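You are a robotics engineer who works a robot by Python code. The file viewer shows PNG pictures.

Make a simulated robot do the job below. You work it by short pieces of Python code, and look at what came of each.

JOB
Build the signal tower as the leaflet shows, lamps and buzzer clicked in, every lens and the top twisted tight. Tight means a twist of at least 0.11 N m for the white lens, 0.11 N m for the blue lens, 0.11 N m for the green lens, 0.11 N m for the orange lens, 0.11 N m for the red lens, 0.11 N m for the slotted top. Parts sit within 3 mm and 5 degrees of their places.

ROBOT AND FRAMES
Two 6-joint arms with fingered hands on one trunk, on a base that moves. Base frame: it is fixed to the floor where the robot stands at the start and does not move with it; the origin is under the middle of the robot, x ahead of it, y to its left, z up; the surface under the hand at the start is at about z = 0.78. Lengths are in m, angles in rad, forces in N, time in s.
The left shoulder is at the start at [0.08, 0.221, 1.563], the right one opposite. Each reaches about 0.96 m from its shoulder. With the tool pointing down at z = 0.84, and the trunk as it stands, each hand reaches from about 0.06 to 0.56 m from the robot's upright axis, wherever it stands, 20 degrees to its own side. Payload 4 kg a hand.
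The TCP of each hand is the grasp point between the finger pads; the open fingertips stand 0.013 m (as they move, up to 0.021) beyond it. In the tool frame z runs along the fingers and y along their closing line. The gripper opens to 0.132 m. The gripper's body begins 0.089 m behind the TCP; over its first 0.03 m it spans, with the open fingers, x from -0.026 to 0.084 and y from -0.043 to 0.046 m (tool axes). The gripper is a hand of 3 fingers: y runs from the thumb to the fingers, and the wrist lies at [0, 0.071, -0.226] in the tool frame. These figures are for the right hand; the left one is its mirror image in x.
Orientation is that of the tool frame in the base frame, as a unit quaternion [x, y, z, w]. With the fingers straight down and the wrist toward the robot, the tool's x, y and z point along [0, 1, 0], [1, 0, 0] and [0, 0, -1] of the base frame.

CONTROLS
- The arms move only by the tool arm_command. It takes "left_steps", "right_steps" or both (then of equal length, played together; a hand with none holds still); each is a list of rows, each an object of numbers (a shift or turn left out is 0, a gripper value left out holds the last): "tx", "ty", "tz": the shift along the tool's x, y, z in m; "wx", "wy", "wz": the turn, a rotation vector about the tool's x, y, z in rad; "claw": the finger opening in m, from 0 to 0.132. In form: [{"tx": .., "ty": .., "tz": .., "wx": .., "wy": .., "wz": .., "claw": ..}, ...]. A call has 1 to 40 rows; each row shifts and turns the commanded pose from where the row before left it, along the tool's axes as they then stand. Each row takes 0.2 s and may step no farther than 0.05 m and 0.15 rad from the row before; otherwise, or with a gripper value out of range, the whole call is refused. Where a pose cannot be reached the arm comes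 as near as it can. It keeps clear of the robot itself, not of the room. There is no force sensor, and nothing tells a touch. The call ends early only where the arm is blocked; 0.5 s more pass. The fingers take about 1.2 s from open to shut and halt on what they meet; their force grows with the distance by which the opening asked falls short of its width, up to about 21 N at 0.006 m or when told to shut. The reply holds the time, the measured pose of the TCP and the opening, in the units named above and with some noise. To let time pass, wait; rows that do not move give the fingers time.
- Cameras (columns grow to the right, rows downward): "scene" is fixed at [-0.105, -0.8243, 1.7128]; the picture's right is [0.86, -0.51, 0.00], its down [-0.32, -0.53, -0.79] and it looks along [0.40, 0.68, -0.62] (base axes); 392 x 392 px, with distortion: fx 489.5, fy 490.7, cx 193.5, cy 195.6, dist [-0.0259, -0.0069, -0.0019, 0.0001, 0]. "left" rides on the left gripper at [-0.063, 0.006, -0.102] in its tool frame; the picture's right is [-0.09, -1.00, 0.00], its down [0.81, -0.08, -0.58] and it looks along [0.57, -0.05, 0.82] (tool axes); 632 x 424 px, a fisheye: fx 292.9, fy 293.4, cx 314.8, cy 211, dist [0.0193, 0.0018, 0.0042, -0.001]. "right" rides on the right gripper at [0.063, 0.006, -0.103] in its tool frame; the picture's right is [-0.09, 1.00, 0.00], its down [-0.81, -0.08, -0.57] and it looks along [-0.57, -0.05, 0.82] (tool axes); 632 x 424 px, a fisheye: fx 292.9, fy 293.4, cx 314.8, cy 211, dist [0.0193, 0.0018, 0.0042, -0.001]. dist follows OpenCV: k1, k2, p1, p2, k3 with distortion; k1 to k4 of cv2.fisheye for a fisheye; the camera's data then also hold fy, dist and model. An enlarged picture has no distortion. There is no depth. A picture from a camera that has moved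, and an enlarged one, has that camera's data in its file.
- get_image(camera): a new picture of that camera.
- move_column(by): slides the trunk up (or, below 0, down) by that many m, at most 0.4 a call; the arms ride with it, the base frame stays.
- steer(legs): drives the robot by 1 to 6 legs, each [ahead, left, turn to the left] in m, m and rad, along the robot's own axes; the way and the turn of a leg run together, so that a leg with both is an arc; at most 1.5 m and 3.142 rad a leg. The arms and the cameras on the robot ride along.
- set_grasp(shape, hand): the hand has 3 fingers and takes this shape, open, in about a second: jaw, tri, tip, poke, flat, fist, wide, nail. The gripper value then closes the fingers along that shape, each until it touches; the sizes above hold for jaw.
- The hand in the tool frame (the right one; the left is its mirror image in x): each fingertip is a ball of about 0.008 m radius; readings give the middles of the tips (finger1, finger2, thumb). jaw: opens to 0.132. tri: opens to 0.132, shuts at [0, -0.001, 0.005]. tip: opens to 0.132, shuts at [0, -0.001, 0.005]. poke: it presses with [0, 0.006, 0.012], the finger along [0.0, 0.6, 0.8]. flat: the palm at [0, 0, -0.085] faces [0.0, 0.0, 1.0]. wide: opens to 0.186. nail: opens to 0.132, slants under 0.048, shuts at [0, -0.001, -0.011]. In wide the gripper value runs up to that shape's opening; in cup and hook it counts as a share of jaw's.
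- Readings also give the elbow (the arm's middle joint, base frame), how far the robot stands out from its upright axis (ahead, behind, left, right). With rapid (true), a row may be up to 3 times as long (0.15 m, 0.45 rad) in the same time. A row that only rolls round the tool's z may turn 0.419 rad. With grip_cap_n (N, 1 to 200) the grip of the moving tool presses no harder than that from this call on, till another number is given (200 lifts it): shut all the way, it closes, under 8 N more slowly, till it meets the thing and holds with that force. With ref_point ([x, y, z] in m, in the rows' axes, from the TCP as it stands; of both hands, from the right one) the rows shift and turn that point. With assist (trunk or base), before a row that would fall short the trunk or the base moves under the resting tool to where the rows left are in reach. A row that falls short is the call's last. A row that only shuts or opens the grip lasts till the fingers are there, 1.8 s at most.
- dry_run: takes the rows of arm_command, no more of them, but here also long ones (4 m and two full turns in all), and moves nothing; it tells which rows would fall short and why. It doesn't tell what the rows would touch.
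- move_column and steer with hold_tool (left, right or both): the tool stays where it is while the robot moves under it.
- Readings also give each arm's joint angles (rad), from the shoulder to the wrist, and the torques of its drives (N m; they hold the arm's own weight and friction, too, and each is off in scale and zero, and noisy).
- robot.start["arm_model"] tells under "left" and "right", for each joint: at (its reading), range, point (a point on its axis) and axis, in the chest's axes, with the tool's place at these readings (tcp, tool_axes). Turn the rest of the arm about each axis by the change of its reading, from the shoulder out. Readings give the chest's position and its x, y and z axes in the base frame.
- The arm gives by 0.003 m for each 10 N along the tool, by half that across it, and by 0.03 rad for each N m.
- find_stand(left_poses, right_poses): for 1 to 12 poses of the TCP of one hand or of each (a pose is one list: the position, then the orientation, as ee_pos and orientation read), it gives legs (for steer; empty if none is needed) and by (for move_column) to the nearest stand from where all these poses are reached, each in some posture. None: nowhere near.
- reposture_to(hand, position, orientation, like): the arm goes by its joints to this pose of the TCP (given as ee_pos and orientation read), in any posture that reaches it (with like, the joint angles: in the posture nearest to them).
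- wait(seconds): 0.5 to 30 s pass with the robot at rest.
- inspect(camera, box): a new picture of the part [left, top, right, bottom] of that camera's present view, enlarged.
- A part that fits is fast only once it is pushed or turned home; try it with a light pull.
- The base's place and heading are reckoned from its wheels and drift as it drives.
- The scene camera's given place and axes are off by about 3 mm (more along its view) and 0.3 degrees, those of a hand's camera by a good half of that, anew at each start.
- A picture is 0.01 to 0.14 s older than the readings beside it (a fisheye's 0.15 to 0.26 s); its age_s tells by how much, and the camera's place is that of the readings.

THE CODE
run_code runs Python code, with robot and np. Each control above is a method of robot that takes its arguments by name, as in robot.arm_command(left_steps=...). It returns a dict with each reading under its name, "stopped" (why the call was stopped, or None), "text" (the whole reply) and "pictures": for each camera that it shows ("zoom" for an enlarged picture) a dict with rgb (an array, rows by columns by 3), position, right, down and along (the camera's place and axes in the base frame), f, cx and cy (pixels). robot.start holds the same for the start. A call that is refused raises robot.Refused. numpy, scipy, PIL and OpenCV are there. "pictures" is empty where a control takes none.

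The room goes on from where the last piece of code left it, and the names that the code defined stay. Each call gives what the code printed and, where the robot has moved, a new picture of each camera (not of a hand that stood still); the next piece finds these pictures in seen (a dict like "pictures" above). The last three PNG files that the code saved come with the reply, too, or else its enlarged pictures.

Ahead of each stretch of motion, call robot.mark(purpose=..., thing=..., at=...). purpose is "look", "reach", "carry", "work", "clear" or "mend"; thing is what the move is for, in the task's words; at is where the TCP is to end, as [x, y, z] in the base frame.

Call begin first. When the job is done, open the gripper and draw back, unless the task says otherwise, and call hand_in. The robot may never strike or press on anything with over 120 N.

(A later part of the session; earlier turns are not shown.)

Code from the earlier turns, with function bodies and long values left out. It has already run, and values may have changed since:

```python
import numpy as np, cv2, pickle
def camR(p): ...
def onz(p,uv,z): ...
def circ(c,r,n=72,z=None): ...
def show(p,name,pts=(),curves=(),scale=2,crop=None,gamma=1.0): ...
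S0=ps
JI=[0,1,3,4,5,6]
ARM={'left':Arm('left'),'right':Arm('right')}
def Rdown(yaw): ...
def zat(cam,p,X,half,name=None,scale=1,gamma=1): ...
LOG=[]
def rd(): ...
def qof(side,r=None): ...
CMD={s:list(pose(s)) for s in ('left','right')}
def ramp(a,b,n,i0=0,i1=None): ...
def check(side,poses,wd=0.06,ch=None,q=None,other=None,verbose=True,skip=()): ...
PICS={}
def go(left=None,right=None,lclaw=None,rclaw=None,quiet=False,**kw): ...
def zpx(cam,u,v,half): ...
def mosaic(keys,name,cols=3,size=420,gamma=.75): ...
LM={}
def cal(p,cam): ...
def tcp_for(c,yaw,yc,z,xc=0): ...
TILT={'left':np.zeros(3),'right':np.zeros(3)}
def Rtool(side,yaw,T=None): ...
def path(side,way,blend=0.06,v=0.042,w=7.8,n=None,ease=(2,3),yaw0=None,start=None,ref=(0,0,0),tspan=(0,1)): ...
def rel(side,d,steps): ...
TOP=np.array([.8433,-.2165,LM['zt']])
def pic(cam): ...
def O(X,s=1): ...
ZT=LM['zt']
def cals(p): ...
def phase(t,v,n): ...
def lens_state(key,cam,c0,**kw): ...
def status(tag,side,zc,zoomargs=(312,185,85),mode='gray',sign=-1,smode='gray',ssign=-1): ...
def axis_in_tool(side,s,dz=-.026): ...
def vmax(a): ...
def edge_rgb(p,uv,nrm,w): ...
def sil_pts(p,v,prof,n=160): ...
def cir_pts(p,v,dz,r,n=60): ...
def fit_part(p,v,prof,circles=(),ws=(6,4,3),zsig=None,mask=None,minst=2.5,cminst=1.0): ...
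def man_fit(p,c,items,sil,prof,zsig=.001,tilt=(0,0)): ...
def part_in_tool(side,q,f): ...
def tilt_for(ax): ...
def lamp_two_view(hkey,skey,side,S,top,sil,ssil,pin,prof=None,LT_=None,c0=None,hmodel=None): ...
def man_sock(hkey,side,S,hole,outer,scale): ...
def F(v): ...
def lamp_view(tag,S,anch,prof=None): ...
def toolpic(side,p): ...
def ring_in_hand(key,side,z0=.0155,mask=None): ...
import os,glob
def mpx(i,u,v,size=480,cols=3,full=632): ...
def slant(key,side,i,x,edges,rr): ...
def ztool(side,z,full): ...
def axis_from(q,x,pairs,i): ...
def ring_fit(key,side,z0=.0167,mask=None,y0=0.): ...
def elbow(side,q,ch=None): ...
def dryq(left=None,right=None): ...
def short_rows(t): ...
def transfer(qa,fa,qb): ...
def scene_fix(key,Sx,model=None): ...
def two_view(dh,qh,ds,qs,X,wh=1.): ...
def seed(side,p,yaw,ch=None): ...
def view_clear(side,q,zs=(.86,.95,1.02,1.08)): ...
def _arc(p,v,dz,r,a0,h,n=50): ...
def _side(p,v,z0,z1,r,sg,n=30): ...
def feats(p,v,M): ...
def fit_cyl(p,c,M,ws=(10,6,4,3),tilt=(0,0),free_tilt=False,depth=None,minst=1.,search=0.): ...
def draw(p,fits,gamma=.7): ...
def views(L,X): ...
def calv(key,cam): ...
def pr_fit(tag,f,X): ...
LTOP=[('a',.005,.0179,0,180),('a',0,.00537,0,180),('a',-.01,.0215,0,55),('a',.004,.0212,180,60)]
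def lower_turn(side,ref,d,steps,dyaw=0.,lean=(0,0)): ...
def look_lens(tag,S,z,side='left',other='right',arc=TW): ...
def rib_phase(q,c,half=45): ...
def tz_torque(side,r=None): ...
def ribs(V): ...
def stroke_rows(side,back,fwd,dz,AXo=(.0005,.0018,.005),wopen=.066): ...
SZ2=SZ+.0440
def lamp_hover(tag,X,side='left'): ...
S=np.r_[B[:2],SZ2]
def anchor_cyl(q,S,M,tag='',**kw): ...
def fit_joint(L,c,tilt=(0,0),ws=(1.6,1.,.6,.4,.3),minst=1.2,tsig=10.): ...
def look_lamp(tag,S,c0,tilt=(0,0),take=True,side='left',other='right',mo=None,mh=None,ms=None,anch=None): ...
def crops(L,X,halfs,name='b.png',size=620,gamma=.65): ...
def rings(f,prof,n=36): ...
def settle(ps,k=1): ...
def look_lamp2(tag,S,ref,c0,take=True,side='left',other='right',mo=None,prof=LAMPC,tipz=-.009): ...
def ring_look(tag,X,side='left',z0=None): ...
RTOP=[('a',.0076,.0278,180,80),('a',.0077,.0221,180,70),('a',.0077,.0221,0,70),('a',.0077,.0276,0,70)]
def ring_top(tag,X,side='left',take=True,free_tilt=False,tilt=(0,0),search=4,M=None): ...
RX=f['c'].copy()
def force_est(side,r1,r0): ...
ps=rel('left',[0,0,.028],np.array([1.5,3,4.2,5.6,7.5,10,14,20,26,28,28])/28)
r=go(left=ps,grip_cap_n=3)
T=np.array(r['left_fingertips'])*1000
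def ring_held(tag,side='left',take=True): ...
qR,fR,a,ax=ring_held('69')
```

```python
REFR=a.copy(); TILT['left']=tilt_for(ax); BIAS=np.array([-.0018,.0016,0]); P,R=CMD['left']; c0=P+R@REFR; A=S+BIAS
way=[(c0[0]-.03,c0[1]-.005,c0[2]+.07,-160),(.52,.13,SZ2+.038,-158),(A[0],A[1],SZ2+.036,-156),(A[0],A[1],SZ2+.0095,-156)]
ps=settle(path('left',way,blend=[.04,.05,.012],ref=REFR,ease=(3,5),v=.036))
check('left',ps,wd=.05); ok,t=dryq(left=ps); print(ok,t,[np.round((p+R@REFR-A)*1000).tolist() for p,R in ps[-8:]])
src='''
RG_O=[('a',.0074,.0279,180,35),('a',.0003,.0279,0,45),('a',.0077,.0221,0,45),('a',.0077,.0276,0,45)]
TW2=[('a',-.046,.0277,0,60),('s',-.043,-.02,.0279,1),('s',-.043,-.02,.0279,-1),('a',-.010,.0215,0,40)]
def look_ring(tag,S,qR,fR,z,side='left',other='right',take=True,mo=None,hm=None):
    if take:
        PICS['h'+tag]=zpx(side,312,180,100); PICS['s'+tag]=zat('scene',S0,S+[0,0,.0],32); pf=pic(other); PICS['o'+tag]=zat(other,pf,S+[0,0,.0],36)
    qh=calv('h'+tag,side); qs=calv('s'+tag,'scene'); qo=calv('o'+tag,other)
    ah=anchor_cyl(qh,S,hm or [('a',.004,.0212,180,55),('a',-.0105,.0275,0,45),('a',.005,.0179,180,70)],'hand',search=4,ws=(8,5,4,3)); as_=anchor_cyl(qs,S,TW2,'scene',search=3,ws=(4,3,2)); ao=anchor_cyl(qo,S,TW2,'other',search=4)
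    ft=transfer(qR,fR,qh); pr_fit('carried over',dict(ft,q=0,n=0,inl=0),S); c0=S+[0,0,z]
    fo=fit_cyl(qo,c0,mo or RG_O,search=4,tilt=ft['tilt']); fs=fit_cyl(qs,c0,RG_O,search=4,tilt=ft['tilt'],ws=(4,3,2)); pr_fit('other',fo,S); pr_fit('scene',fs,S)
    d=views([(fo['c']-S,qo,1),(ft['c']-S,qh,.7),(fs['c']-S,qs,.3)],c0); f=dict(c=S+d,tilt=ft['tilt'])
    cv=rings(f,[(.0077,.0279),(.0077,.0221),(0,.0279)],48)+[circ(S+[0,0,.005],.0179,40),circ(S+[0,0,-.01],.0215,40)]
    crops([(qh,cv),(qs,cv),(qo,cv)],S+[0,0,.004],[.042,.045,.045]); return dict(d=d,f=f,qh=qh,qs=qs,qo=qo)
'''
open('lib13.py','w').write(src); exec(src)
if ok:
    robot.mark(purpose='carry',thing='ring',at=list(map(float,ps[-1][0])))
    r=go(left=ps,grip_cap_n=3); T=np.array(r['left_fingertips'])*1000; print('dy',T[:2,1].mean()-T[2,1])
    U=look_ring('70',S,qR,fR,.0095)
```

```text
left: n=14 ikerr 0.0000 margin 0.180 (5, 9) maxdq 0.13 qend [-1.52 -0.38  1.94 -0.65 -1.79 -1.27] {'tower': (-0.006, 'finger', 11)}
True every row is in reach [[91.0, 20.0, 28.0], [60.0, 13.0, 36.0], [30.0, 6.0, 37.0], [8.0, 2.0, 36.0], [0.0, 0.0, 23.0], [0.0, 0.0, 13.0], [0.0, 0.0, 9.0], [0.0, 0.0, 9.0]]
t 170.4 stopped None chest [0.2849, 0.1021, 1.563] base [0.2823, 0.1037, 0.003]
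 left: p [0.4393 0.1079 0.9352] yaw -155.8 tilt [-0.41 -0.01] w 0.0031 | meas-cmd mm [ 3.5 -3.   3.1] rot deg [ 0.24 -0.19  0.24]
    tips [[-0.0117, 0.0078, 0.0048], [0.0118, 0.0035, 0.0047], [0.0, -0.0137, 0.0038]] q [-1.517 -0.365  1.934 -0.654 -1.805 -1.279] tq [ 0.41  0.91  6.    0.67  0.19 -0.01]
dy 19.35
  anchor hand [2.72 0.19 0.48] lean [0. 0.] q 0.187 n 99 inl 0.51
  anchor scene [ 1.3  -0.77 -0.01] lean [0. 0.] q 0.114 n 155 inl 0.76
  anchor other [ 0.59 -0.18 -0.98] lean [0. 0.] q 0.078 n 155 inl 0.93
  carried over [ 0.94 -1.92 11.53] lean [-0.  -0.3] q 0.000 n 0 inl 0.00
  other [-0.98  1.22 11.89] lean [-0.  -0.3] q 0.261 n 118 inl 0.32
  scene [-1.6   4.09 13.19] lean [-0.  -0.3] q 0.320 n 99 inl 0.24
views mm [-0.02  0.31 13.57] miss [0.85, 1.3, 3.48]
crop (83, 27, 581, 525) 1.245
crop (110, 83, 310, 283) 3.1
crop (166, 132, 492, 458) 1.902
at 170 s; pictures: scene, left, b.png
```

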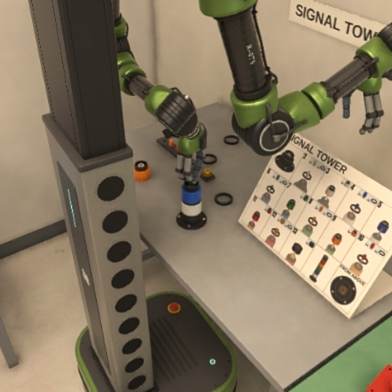

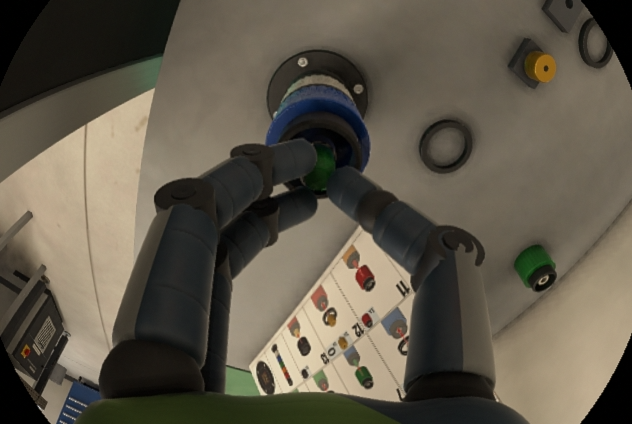

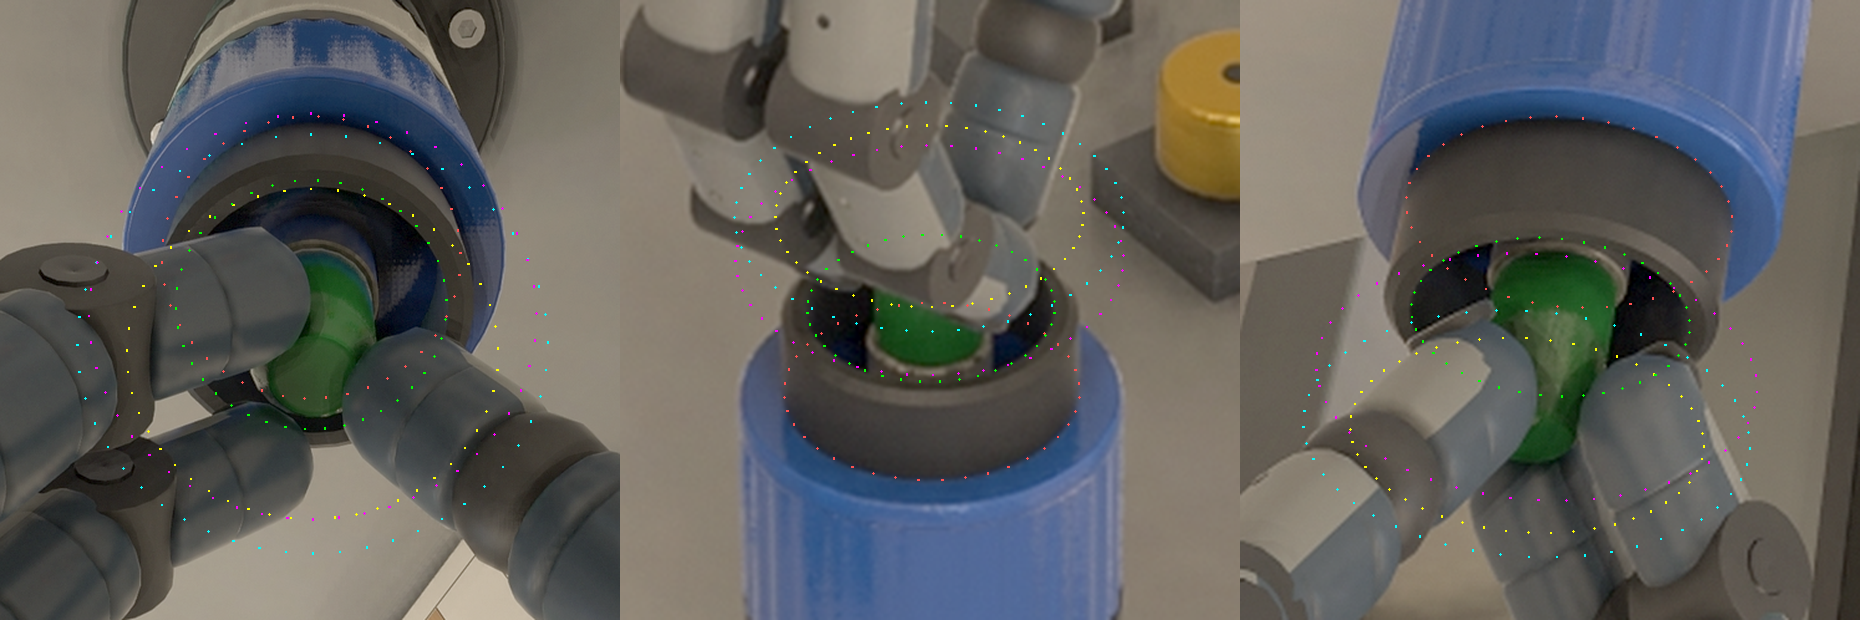

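```python
p=seen['left']; X=onz(cal(p,'left'),[445,146],ZT+.004); print(X)
PICS['h71']=zpx('left',445,146,45); q=cal(PICS['h71'],'left'); f=fit_cyl(q,np.r_[X[:2],ZT],RTOP,search=4,ws=(8,6,4,3),minst=.4); pr_fit('ring',f,np.r_[X[:2],ZT])
c=q['position']+(f['c']-q['position'])*(ZT-q['position'][2])/(f['c'][2]-q['position'][2]); print(c); RX=c
mosaic([draw(q,[f])],'a.png',cols=1,size=500)
P,R=CMD['left']; TILT['left']=np.radians([-2.4,0,0]); A=RX+[-.003,.001,0]
ps=settle(path('left',[(P[0]+.001,P[1],SZ2+.021+.038,-156),(.53,.125,SZ2+.021+.028,-158),tcp_for(A,-150,.001,ZT+.040)],blend=[.012,.05],ease=(2,4)))
n=len(ps); check('left',ps,wd=.066); ok,t=dryq(left=ps); print(ok,t,n); print([np.round((p-S)*1000).tolist() for p,R in ps[:9]])
```

```text
[0.5706 0.1379 0.7826]
  ring [ 1.67 -0.23  1.05] lean [0. 0.] q 0.152 n 191 inl 0.81
[0.573  0.1376 0.7786]
left: n=11 ikerr 0.0000 margin 0.170 (5, 1) maxdq 0.16 qend [-0.93 -0.23  1.49 -0.69 -1.25 -1.46] {'tower': (0.004, 'finger', 0)}
True every row is in reach 11
[[-2.0, 0.0, 34.0], [6.0, 1.0, 58.0], [43.0, 7.0, 54.0], [77.0, 12.0, 44.0], [101.0, 17.0, 16.0], [112.0, 21.0, -18.0], [121.0, 24.0, -49.0], [128.0, 27.0, -71.0], [132.0, 28.0, -84.0]]
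at 170 s; pictures: scene, a.png
```

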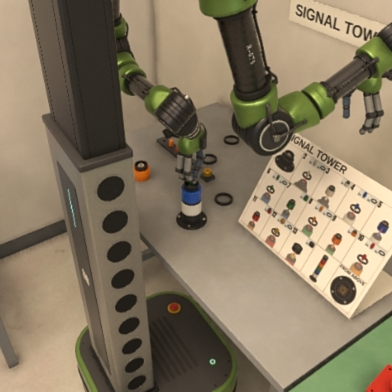

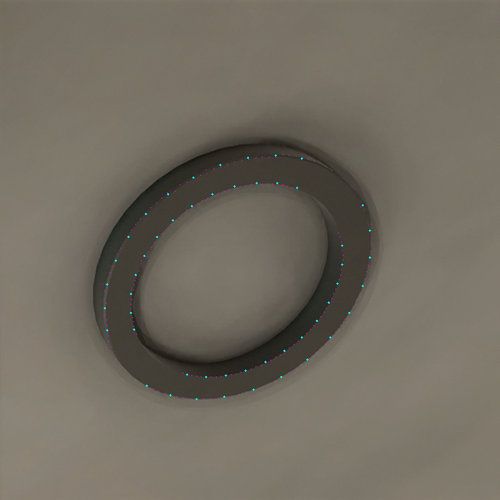

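```python
pe=[(np.array(tcp_for(A,-150,.001,ZT+.015)[:3]),Rtool('left',-150))]; check('left',pe,wd=.066)
ps=[(P+[0,0,.003],R)]+ps; n=len(ps)
robot.mark(purpose='mend',thing='ring',at=list(map(float,ps[-1][0])))
r=go(left=ps,lclaw=[.024]*3+ramp(.024,.066,n-3,0,4))
q,f,a,ax=ring_top('72',RX,search=5)
```

```text
left: n=1 ikerr 0.0000 margin 0.813 (5, 0) maxdq 0.61 qend [-0.93 -0.2   1.38 -0.71 -1.19 -1.4 ] {'tower': (0.045, 'finger', 0)}
t 173.1 stopped None chest [0.285, 0.1019, 1.5629] base [0.2822, 0.1037, 0.003]
 left: p [0.575  0.1387 0.8186] yaw -149.7 tilt [-2.01 -0.96] w 0.0658 | meas-cmd mm [ 4.2 -0.4  0. ] rot deg [ 0.25 -0.07  0.25]
    tips [[-0.0119, 0.0412, 0.0049], [0.0119, 0.0411, 0.0052], [-0.001, -0.0425, 0.0039]] q [-0.939 -0.227  1.482 -0.696 -1.264 -1.452] tq [ 0.63  5.18  8.14 -0.66 -0.06  0.11]
  ring [-2.05 -0.47 -2.68] lean [0. 0.] q 0.011 n 183 inl 1.04
  in tool [-1.31  1.39 42.77] [-0.3  2.3]
at 173 s; pictures: scene, left, a.png
```

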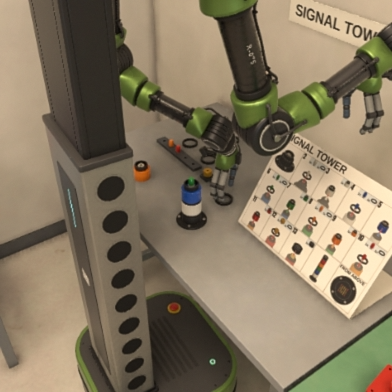

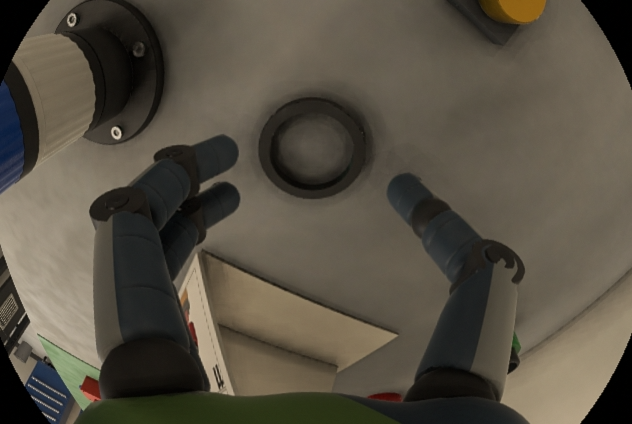

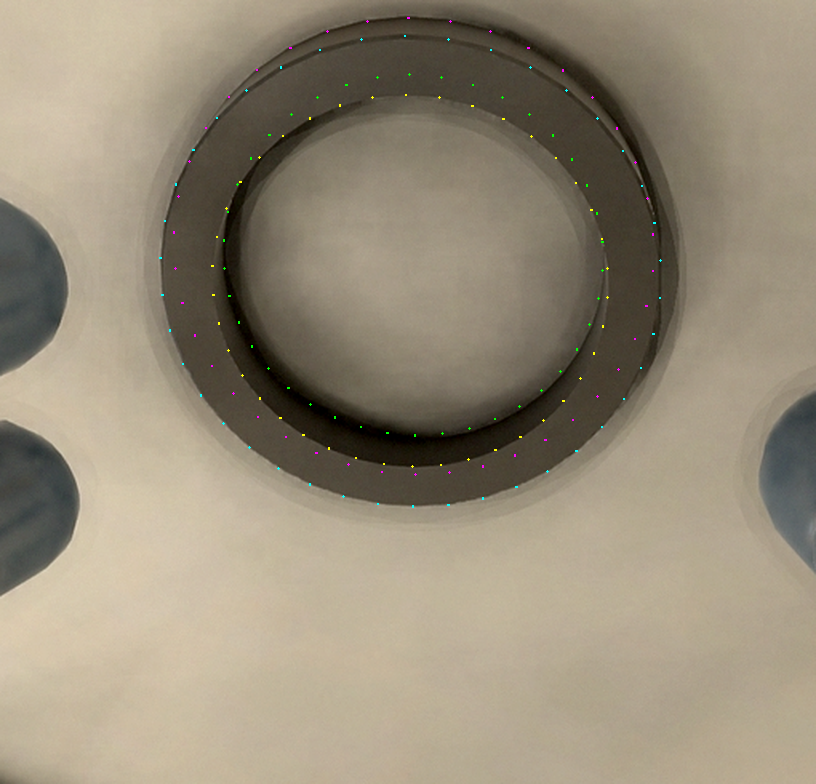

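```python
RX=f['c'].copy(); R=CMD['left'][1]; d=R@(a-np.array([0,.0006,.0182])); print(d)
ps=settle(rel('left',d,[(.45,.45,.2),(.9,.9,.5),(1,1,.76),(1,1,.93),(1,1,1)]))
robot.mark(purpose='reach',thing='ring',at=list(map(float,ps[-1][0])))
r=go(left=ps); force_est('left',LOG[-1],LOG[-2])
q,f,a,ax=ring_top('73',RX+[0,0,.002])
```

```text
[-0.0022  0.0002 -0.0245]
t 174.4 stopped None chest [0.2847, 0.1012, 1.5649] base [0.2822, 0.1037, 0.003]
 left: p [0.5725 0.1401 0.7953] yaw -149.8 tilt [-1.58 -0.68] w 0.0653 | meas-cmd mm [3.9 0.8 1.3] rot deg [ 0.53 -0.5   0.15]
    tips [[-0.0119, 0.0412, 0.0049], [0.0119, 0.0411, 0.0052], [-0.001, -0.0425, 0.0039]] q [-0.948 -0.199  1.381 -0.717 -1.215 -1.391] tq [ 0.27  4.78  6.18 -0.06  0.2   0.24]
dtau [-0.36 -0.4  -1.96  0.6   0.26  0.13] per 1 N up [-0.001 -0.27  -0.307  0.059  0.012  0.   ]
  ring [-0.79  0.38  0.52] lean [0. 0.] q 0.028 n 187 inl 1.06
  in tool [-0.03  2.15 16.93] [-0.2  1.7]
at 174 s; pictures: scene, left, a.png
```

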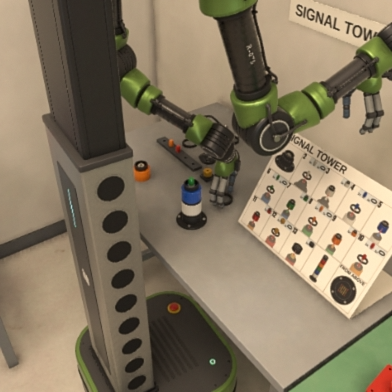

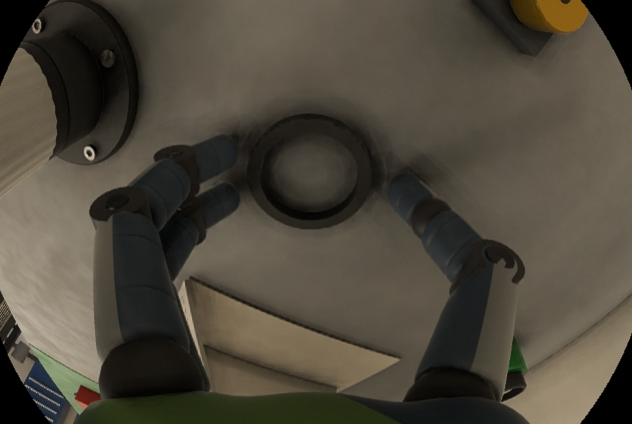

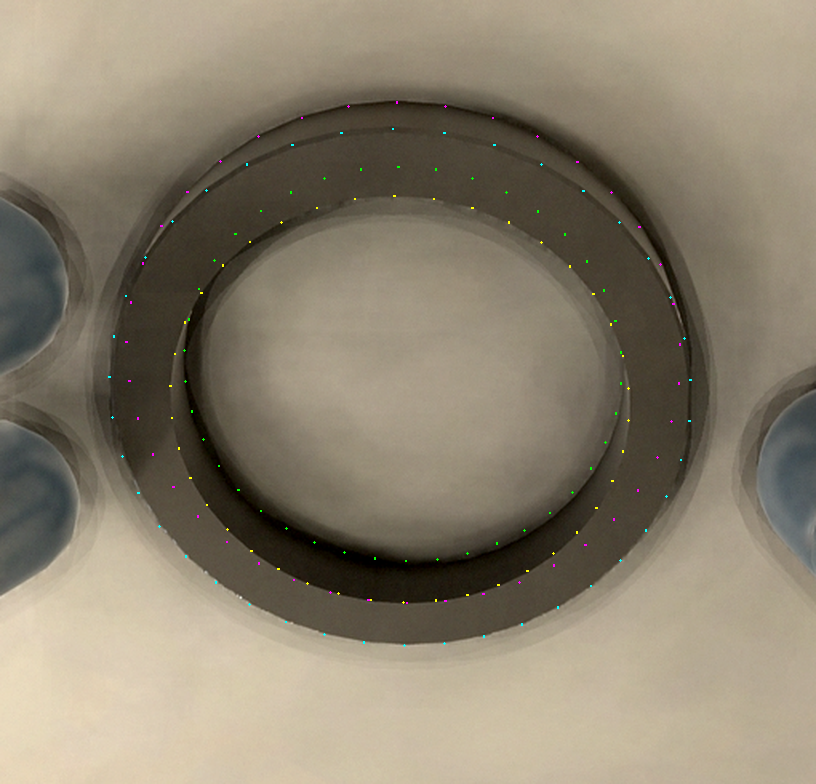

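```python
P,R=CMD['left']
ps=[(P,R)]+rel('left',[0,0,.018],np.array([1,2.2,3.4,4.7,6.2,8,10.5,14,17,18,18])/18)
robot.mark(purpose='carry',thing='ring',at=list(map(float,ps[-1][0])))
r=go(left=ps,lclaw=[0.]*len(ps),grip_cap_n=4.5)
T=np.array(r['left_fingertips'])*1000; print('dy',T[:2,1].mean()-T[2,1])
qR,fR,a,ax=ring_held('74')
```

```text
t 177.9 stopped None chest [0.2852, 0.101, 1.563] base [0.2822, 0.1037, 0.003]
 left: p [0.5717 0.14   0.812 ] yaw -149.8 tilt [-1.95 -0.86] w 0.043 | meas-cmd mm [ 3.1  0.7 -0. ] rot deg [ 0.34 -0.13  0.15]
    tips [[-0.0123, 0.024, 0.0063], [0.0122, 0.0241, 0.0061], [0.0, -0.0368, 0.004]] q [-0.946 -0.223  1.457 -0.7   -1.251 -1.429] tq [ 0.33  3.93  8.8  -0.63 -0.15 -0.04]
dy 60.849999999999994
   [-0.03 -3.66 18.2 ] [0.1 6. ] q 0.045 inl 1.03
   [-0.02 -3.65 18.21] [0.1 6. ] q 0.043 inl 1.03
   [ 0.06 -3.77 18.51] [-0.9  5.5] q 0.047 inl 0.93
at 178 s; pictures: scene, left, a.png
```

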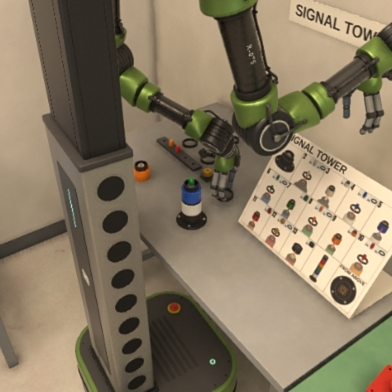

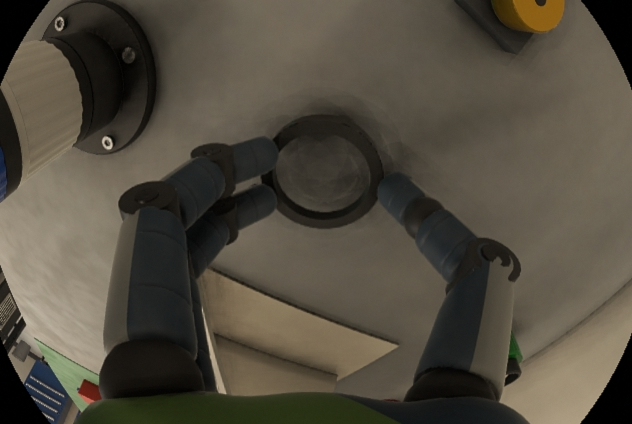

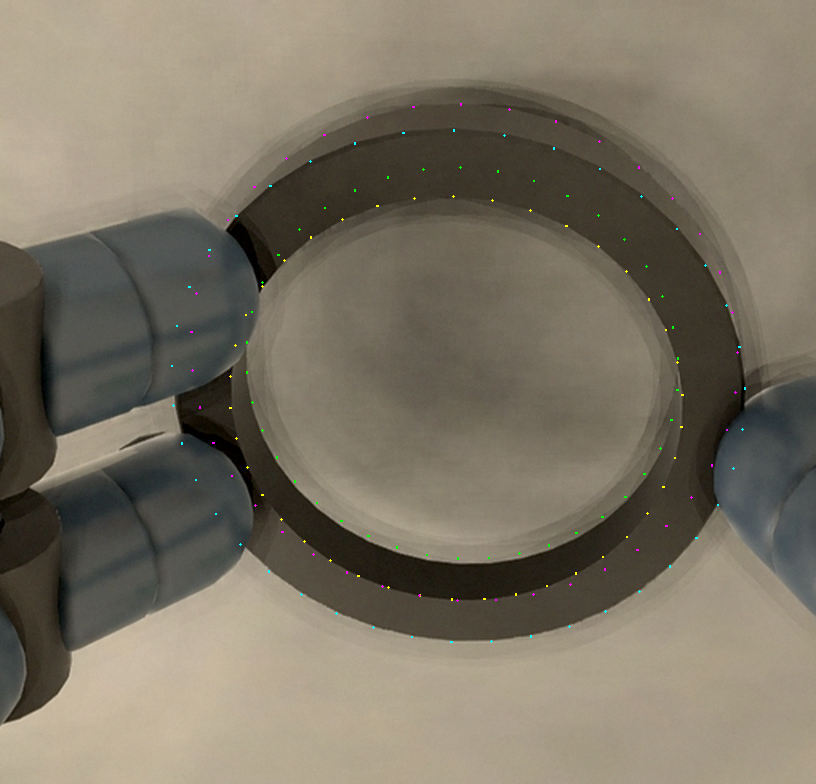

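```python
REFR=a.copy(); TILT['left']=tilt_for(ax)+np.radians([-.3,0,0]); BIAS=np.array([-.002,.0022,-.001]); P,R=CMD['left']; c0=P+R@REFR; A=S+BIAS
way=[(c0[0]-.008,c0[1],c0[2]+.08,-152),(.525,.128,SZ2+.038,-156),(A[0],A[1],SZ2+.036,-156),(A[0],A[1],A[2]+.0095,-156)]
ps=settle(path('left',way,blend=[.04,.04,.012],ref=REFR,ease=(3,5),v=.036))
check('left',ps,wd=.05); ok,t=dryq(left=ps); print(ok,t,[np.round((p+R@REFR-A)*1000).tolist() for p,R in ps[-9:]])
if ok:
    robot.mark(purpose='carry',thing='ring',at=list(map(float,ps[-1][0])))
    r=go(left=ps,grip_cap_n=4.5); T=np.array(r['left_fingertips'])*1000; print('dy',T[:2,1].mean()-T[2,1])
    U=look_ring('75',S,qR,fR,.0095)
```

```text
left: n=13 ikerr 0.0000 margin 0.231 (5, 8) maxdq 0.12 qend [-1.43 -0.41  1.98 -0.57 -1.72 -1.33] {'tower': (-0.007, 'finger', 12)}
True every row is in reach [[110.0, 22.0, 0.0], [90.0, 16.0, 26.0], [60.0, 10.0, 38.0], [30.0, 5.0, 38.0], [7.0, 1.0, 36.0], [0.0, 0.0, 23.0], [0.0, 0.0, 13.0], [0.0, 0.0, 9.0], [0.0, 0.0, 9.0]]
t 180.7 stopped None chest [0.285, 0.1012, 1.563] base [0.2822, 0.1037, 0.003]
 left: p [0.4373 0.1126 0.9362] yaw -155.6 tilt [-5.77 -2.41] w 0.043 | meas-cmd mm [2.9 0.3 2. ] rot deg [0.32 0.08 0.35]
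    tips [[-0.0119, 0.0224, 0.007], [0.0122, 0.0241, 0.0061], [0.0, -0.0368, 0.004]] q [-1.429 -0.398  1.977 -0.571 -1.737 -1.337] tq [ 1.22  1.59  8.46 -0.5  -0.1   0.15]
dy 60.05
  anchor hand [0.76 0.24 0.01] lean [0. 0.] q 0.051 n 140 inl 0.89
  anchor scene [ 1.29 -0.77 -0.01] lean [0. 0.] q 0.111 n 154 inl 0.80
  anchor other [ 0.14 -0.56 -0.63] lean [0. 0.] q 0.068 n 160 inl 0.93
  carried over [0.69 1.1  9.9 ] lean [ 0.4 -0.2] q 0.000 n 0 inl 0.00
  other [-0.08  1.79 11.04] lean [ 0.4 -0.2] q 0.199 n 169 inl 0.57
  scene [-1.36  2.03 10.94] lean [ 0.4 -0.2] q 0.137 n 124 inl 0.47
views mm [-0.06  1.84 11.05] miss [0.06, 0.56, 1.27]
crop (100, 52, 586, 538) 1.276
crop (110, 83, 310, 283) 3.1
crop (166, 133, 492, 459) 1.902
at 181 s; pictures: scene, left, b.png
```

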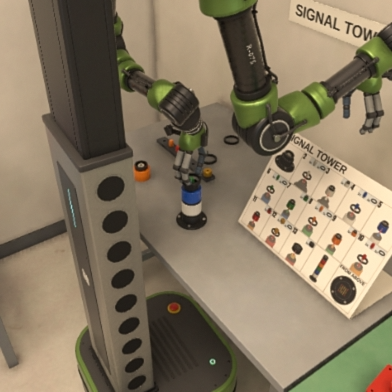

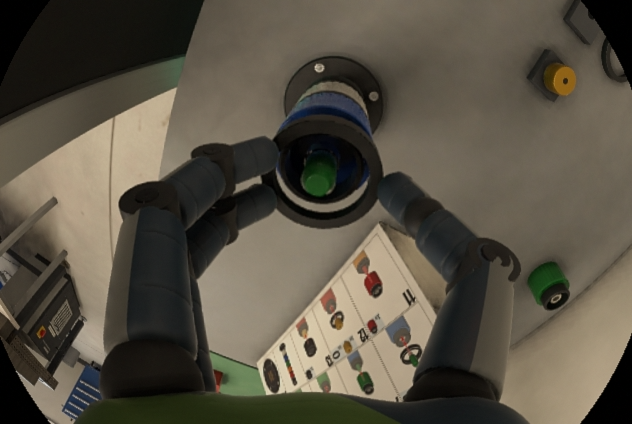

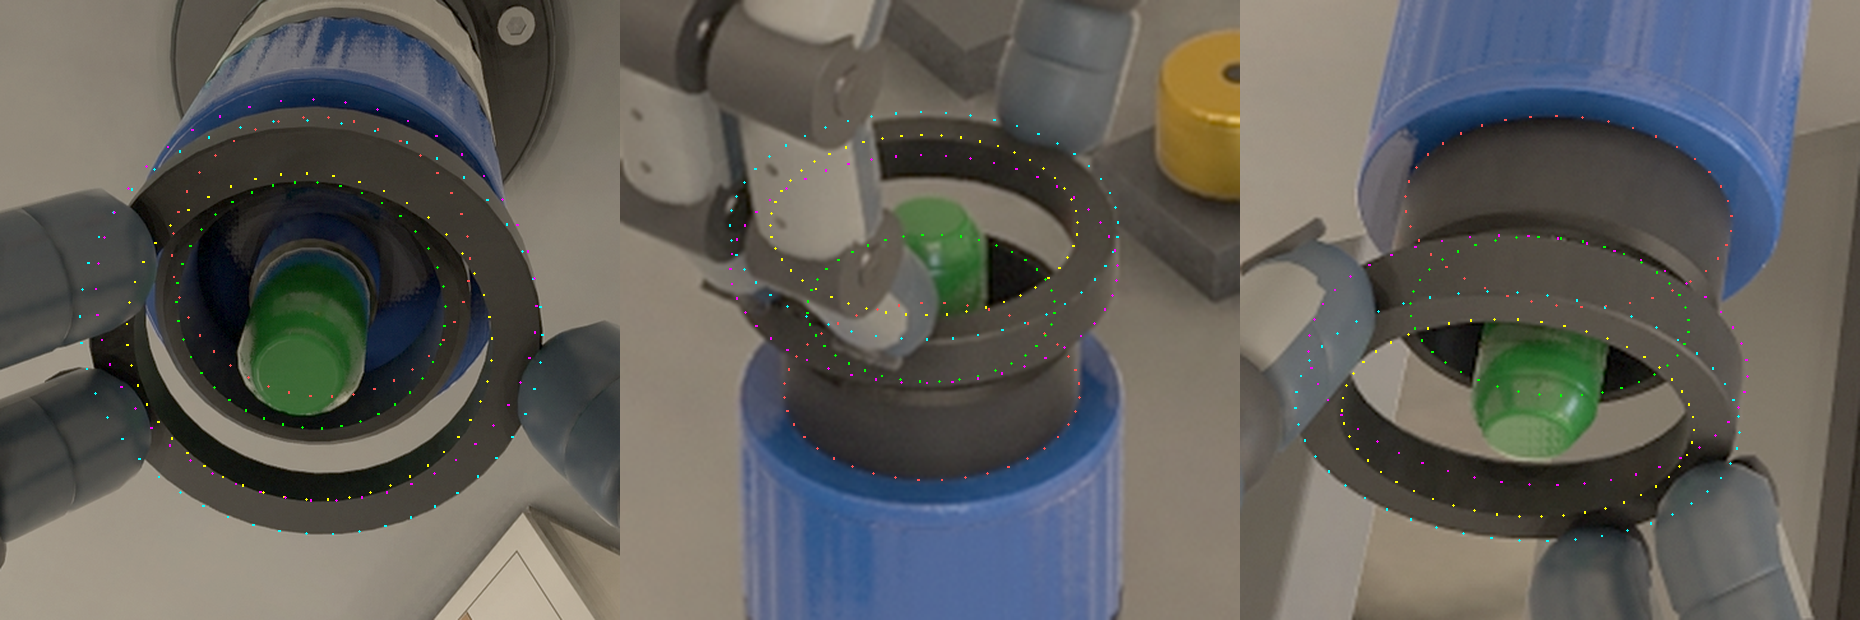

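```python
d=np.array([.0002,.0015,.0106]); dz=-(d[2]+.010-.003)
steps=[(.6,.6,.04),(1,1,.14),(1,1,.28),(1,1,.45),(1,1,.65),(1,1,.86),(1,1,1)]
ps=settle(rel('left',[-d[0],-d[1],dz],steps))
robot.mark(purpose='carry',thing='ring',at=list(map(float,ps[-1][0])))
r=go(left=ps,grip_cap_n=4.5); T=np.array(r['left_fingertips'])*1000; print('dy',T[:2,1].mean()-T[2,1])
def snap(tag,S,side='left',other='right',hz=(312,180,100)):
    PICS['h'+tag]=zpx(side,*hz); PICS['s'+tag]=zat('scene',S0,S,32); pf=pic(other); PICS['o'+tag]=zat(other,pf,S,36); mosaic(['h'+tag,'s'+tag,'o'+tag],'a.png',cols=3,size=632)
snap('76',S)
```

```text
t 182.5 stopped None chest [0.2849, 0.1012, 1.563] base [0.2822, 0.1037, 0.003]
 left: p [0.4369 0.1099 0.9165] yaw -155.6 tilt [-5.77 -2.41] w 0.0437 | meas-cmd mm [ 2.7 -0.9 -0.1] rot deg [0.32 0.08 0.35]
    tips [[-0.0119, 0.0229, 0.0051], [0.0124, 0.0228, 0.005], [-0.0001, -0.0374, 0.0037]] q [-1.433 -0.386  1.915 -0.565 -1.696 -1.307] tq [ 0.18  2.37  8.64 -0.55  0.06  0.19]
dy 60.25000000000001
at 183 s; pictures: scene, left, a.png
```

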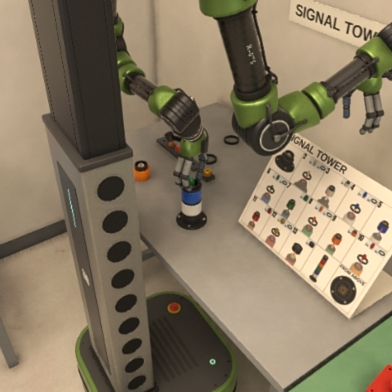

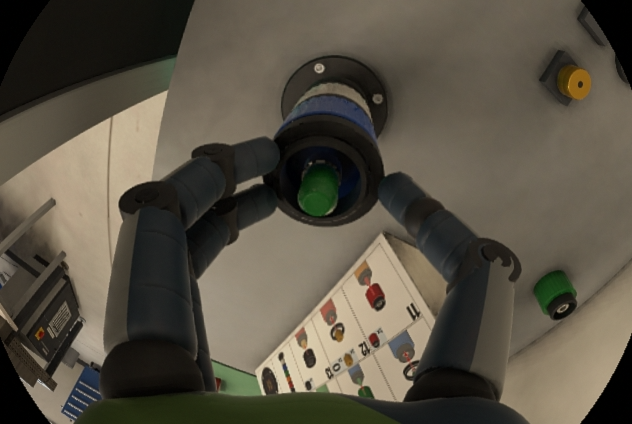

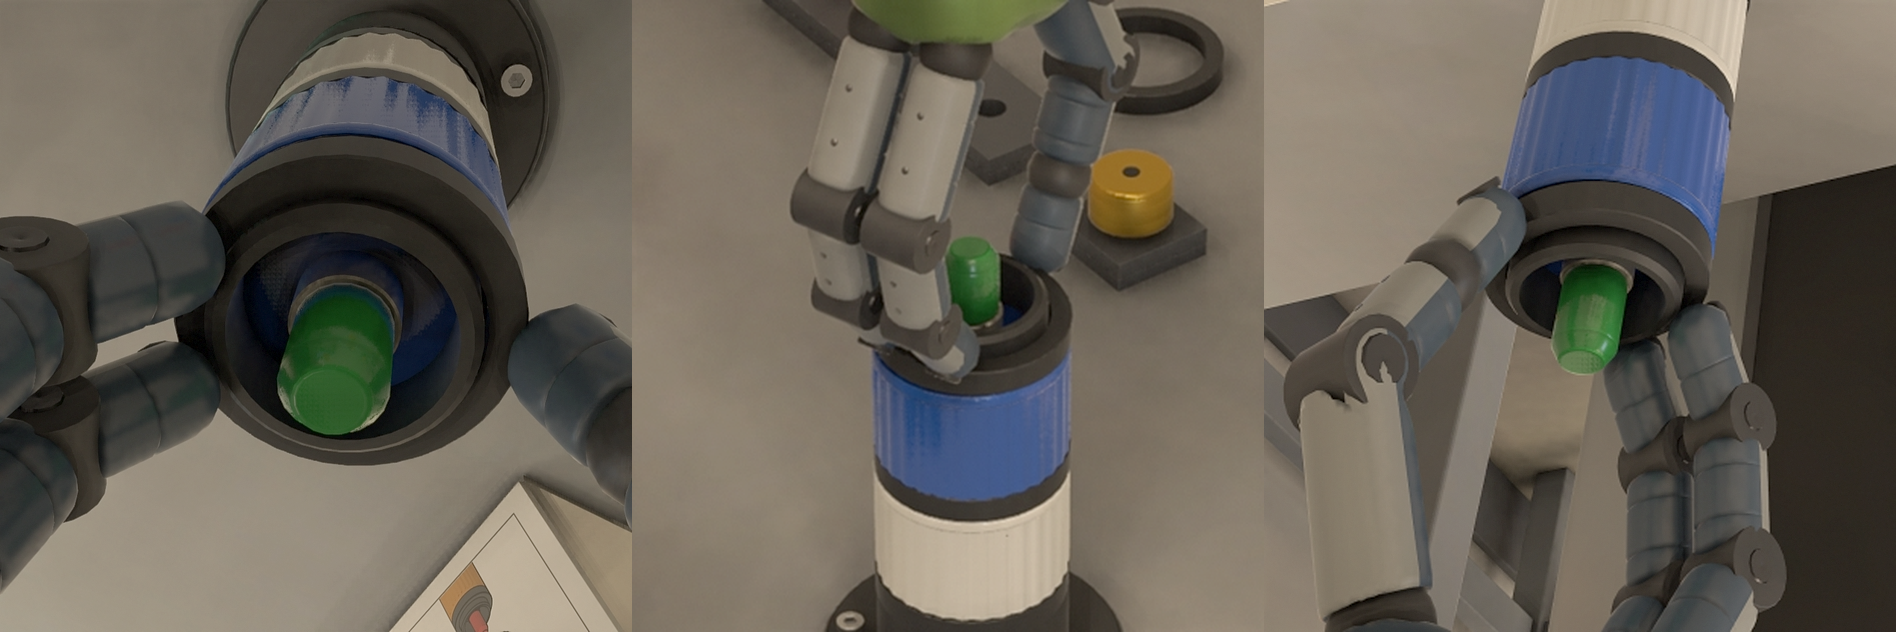

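```python
pf=pic('right'); PICS['r77']=pf; q=cal(pf,'right')
K=np.array([(.549,.031,.78),(.701,.040,1.043),(.737,.042,.78),(.767,-.374,.78),(.731,-.376,1.043),(.579,-.385,.78)])
show(q,'a.png',pts=K,scale=2,gamma=.8)
print('base corners',onz(q,[[237,141],[494,69],[290,128],[449,85]],ZT+.003))
for k in ('green','red'):
    X=O(LM[k]); PICS['o'+k]=zat('right',pf,X,36); qq=cal(PICS['o'+k],'right'); f=fit_cyl(qq,X,LTOP[:2],search=5); c=qq['position']+(f['c']-qq['position'])*(ZT+.046-qq['position'][2])/(f['c'][2]-qq['position'][2]); print(k,X,c,f['inl'])
PICS['otop']=zat('right',pf,TOP+[0,0,.02],36); mosaic(['ogreen','ored','otop'],'b.png',cols=3,size=600)
```

```text
base corners [[ 0.7344  0.0363  0.7816]
 [ 0.756  -0.3823  0.7816]
 [ 0.7299 -0.049   0.7816]
 [ 0.741  -0.2995  0.7816]]
green [0.8209 0.089  0.825 ] [0.8201 0.09   0.8246] 0.95
red [ 0.8658 -0.107   0.825 ] [ 0.8649 -0.1056  0.8246] 0.66
at 183 s; pictures: a.png, b.png
```

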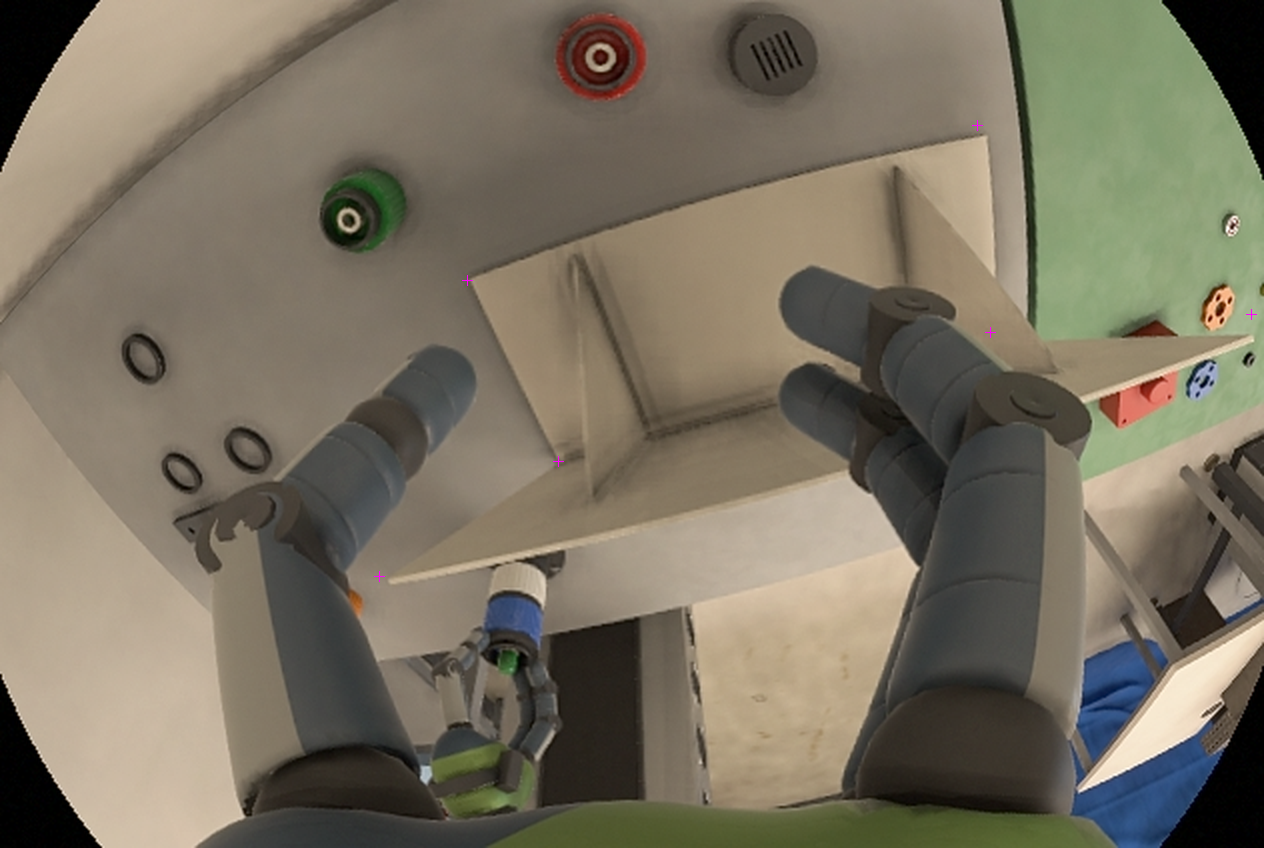

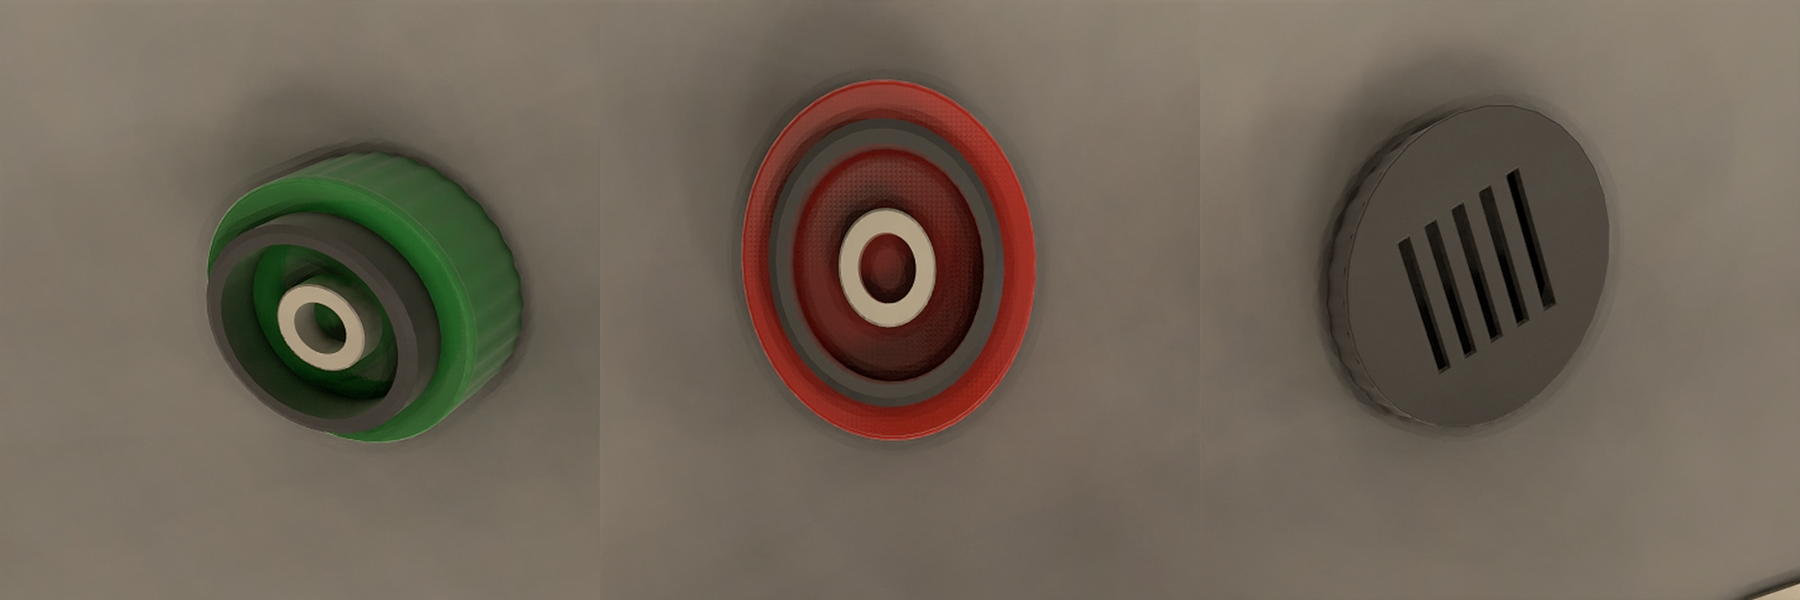

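```python
G=np.array([.8205,.0895,ZT+.046]); P,R=CMD['left']; TILT['left']=np.zeros(3)
for YG in (-196,-199,-202):
    q,rl=seed('left',np.r_[G[:2],ZT+.027],YG); check('left',[(np.array(tcp_for(G,YG,.0015,ZT+.027)[:3]),Rdown(YG))],wd=.07,q=q,skip=('green',))
YG=-199; A=G+[-.003,.001,0]
ps=[(P,R)]*2+settle(path('left',[(P[0]+.003,P[1],SZ2+.021+.038,-156),(.60,.17,SZ2+.021+.035,-178),(.77,.145,.90,-195),tcp_for(A,YG,.0015,.868)],blend=[.014,.08,.06],ease=(2,4),tspan=(.1,.5)))
n=len(ps); check('left',ps,wd=.07); ok,t=dryq(left=ps); print(ok,t,n); print([np.round((p-G)*1000).tolist() for p,R in ps[-7:]])
```

```text
left: n=1 ikerr 0.0000 margin 0.331 (6, 0) maxdq 0.00 qend [-0.49  0.33  0.76 -0.33 -0.43 -2.67] {'leaf': (0.027, 'wrist', 0)}
left: n=1 ikerr 0.0000 margin 0.204 (6, 0) maxdq 0.00 qend [-0.48  0.33  0.77 -0.24 -0.41 -2.8 ] {'leaf': (0.031, 'wrist', 0)}
left: n=1 ikerr 0.0000 margin 0.071 (6, 0) maxdq 0.00 qend [-0.47  0.33  0.77 -0.15 -0.41 -2.93] {'leaf': (0.034, 'wrist', 0)}
left: n=18 ikerr 0.0000 margin 0.104 (6, 14) maxdq 0.20 qend [-0.48  0.21  1.14 -0.16 -0.67 -2.9 ] {'leaf': (0.044, 'wrist', 16), 'green': (0.026, 'finger', 16), 'tower': (0.002, 'finger', 1)}
True every row is in reach 18
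[[-90.0, 61.0, 90.0], [-56.0, 48.0, 75.0], [-30.0, 30.0, 61.0], [-14.0, 14.0, 51.0], [-5.0, 4.0, 45.0], [-2.0, 1.0, 43.0], [-2.0, 1.0, 43.0]]
at 183 s; pictures: scene
```

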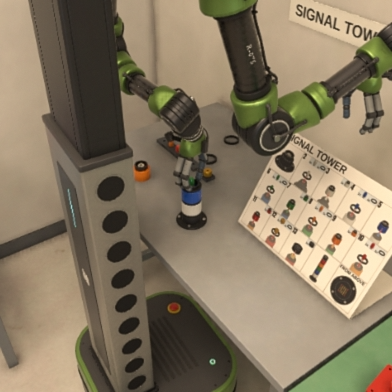

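```python
robot.mark(purpose='reach',thing='green lens',at=list(map(float,ps[-1][0])))
r=go(left=ps,lclaw=[.07]*n)
def lens_look(tag,X,side='left',half=75,tilt=False):
    p=pic(side); PICS['h'+tag]=zat(side,p,X+[0,0,-.005],half); q=cal(PICS['h'+tag],side)
    f=fit_cyl(q,X,LTOP,search=6,depth=.004,free_tilt=tilt,minst=.6); pr_fit('lens',f,X); a,ax=part_in_tool(side,q,f); print('  in tool',(a*1000).round(1),np.degrees(ax[:2]).round(1)); return q,f,a,ax
q,f,a,ax=lens_look('78',G)
PICS['s78']=zat('scene',S0,S,32); pf=pic('right'); PICS['o78']=zat('right',pf,S,36)
mosaic([draw(q,[f]),'s78','o78'],'a.png',cols=3,size=632); show(pf,'b.png',scale=1.5,gamma=.8)
```

```text
t 187.3 stopped None chest [0.2858, 0.1014, 1.5646] base [0.2822, 0.1037, 0.003]
 left: p [0.8223 0.0899 0.868 ] yaw 161.4 tilt [0.03 0.16] w 0.0697 | meas-cmd mm [ 3.4 -0.1  0. ] rot deg [ 0.16 -0.03  0.36]
    tips [[-0.012, 0.0424, 0.0057], [0.0118, 0.0418, 0.0061], [-0.0004, -0.0435, 0.0033]] q [-0.49   0.215  1.14  -0.178 -0.672 -2.873] tq [ 1.06 16.97  9.05 -0.12  0.41  0.15]
  lens [ 1.64 -0.37 -0.27] lean [0. 0.] q 0.035 n 197 inl 1.11
  in tool [ 0.3  0.4 43.4] [-0.1  0.1]
at 187 s; pictures: scene, left, a.png, b.png
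```

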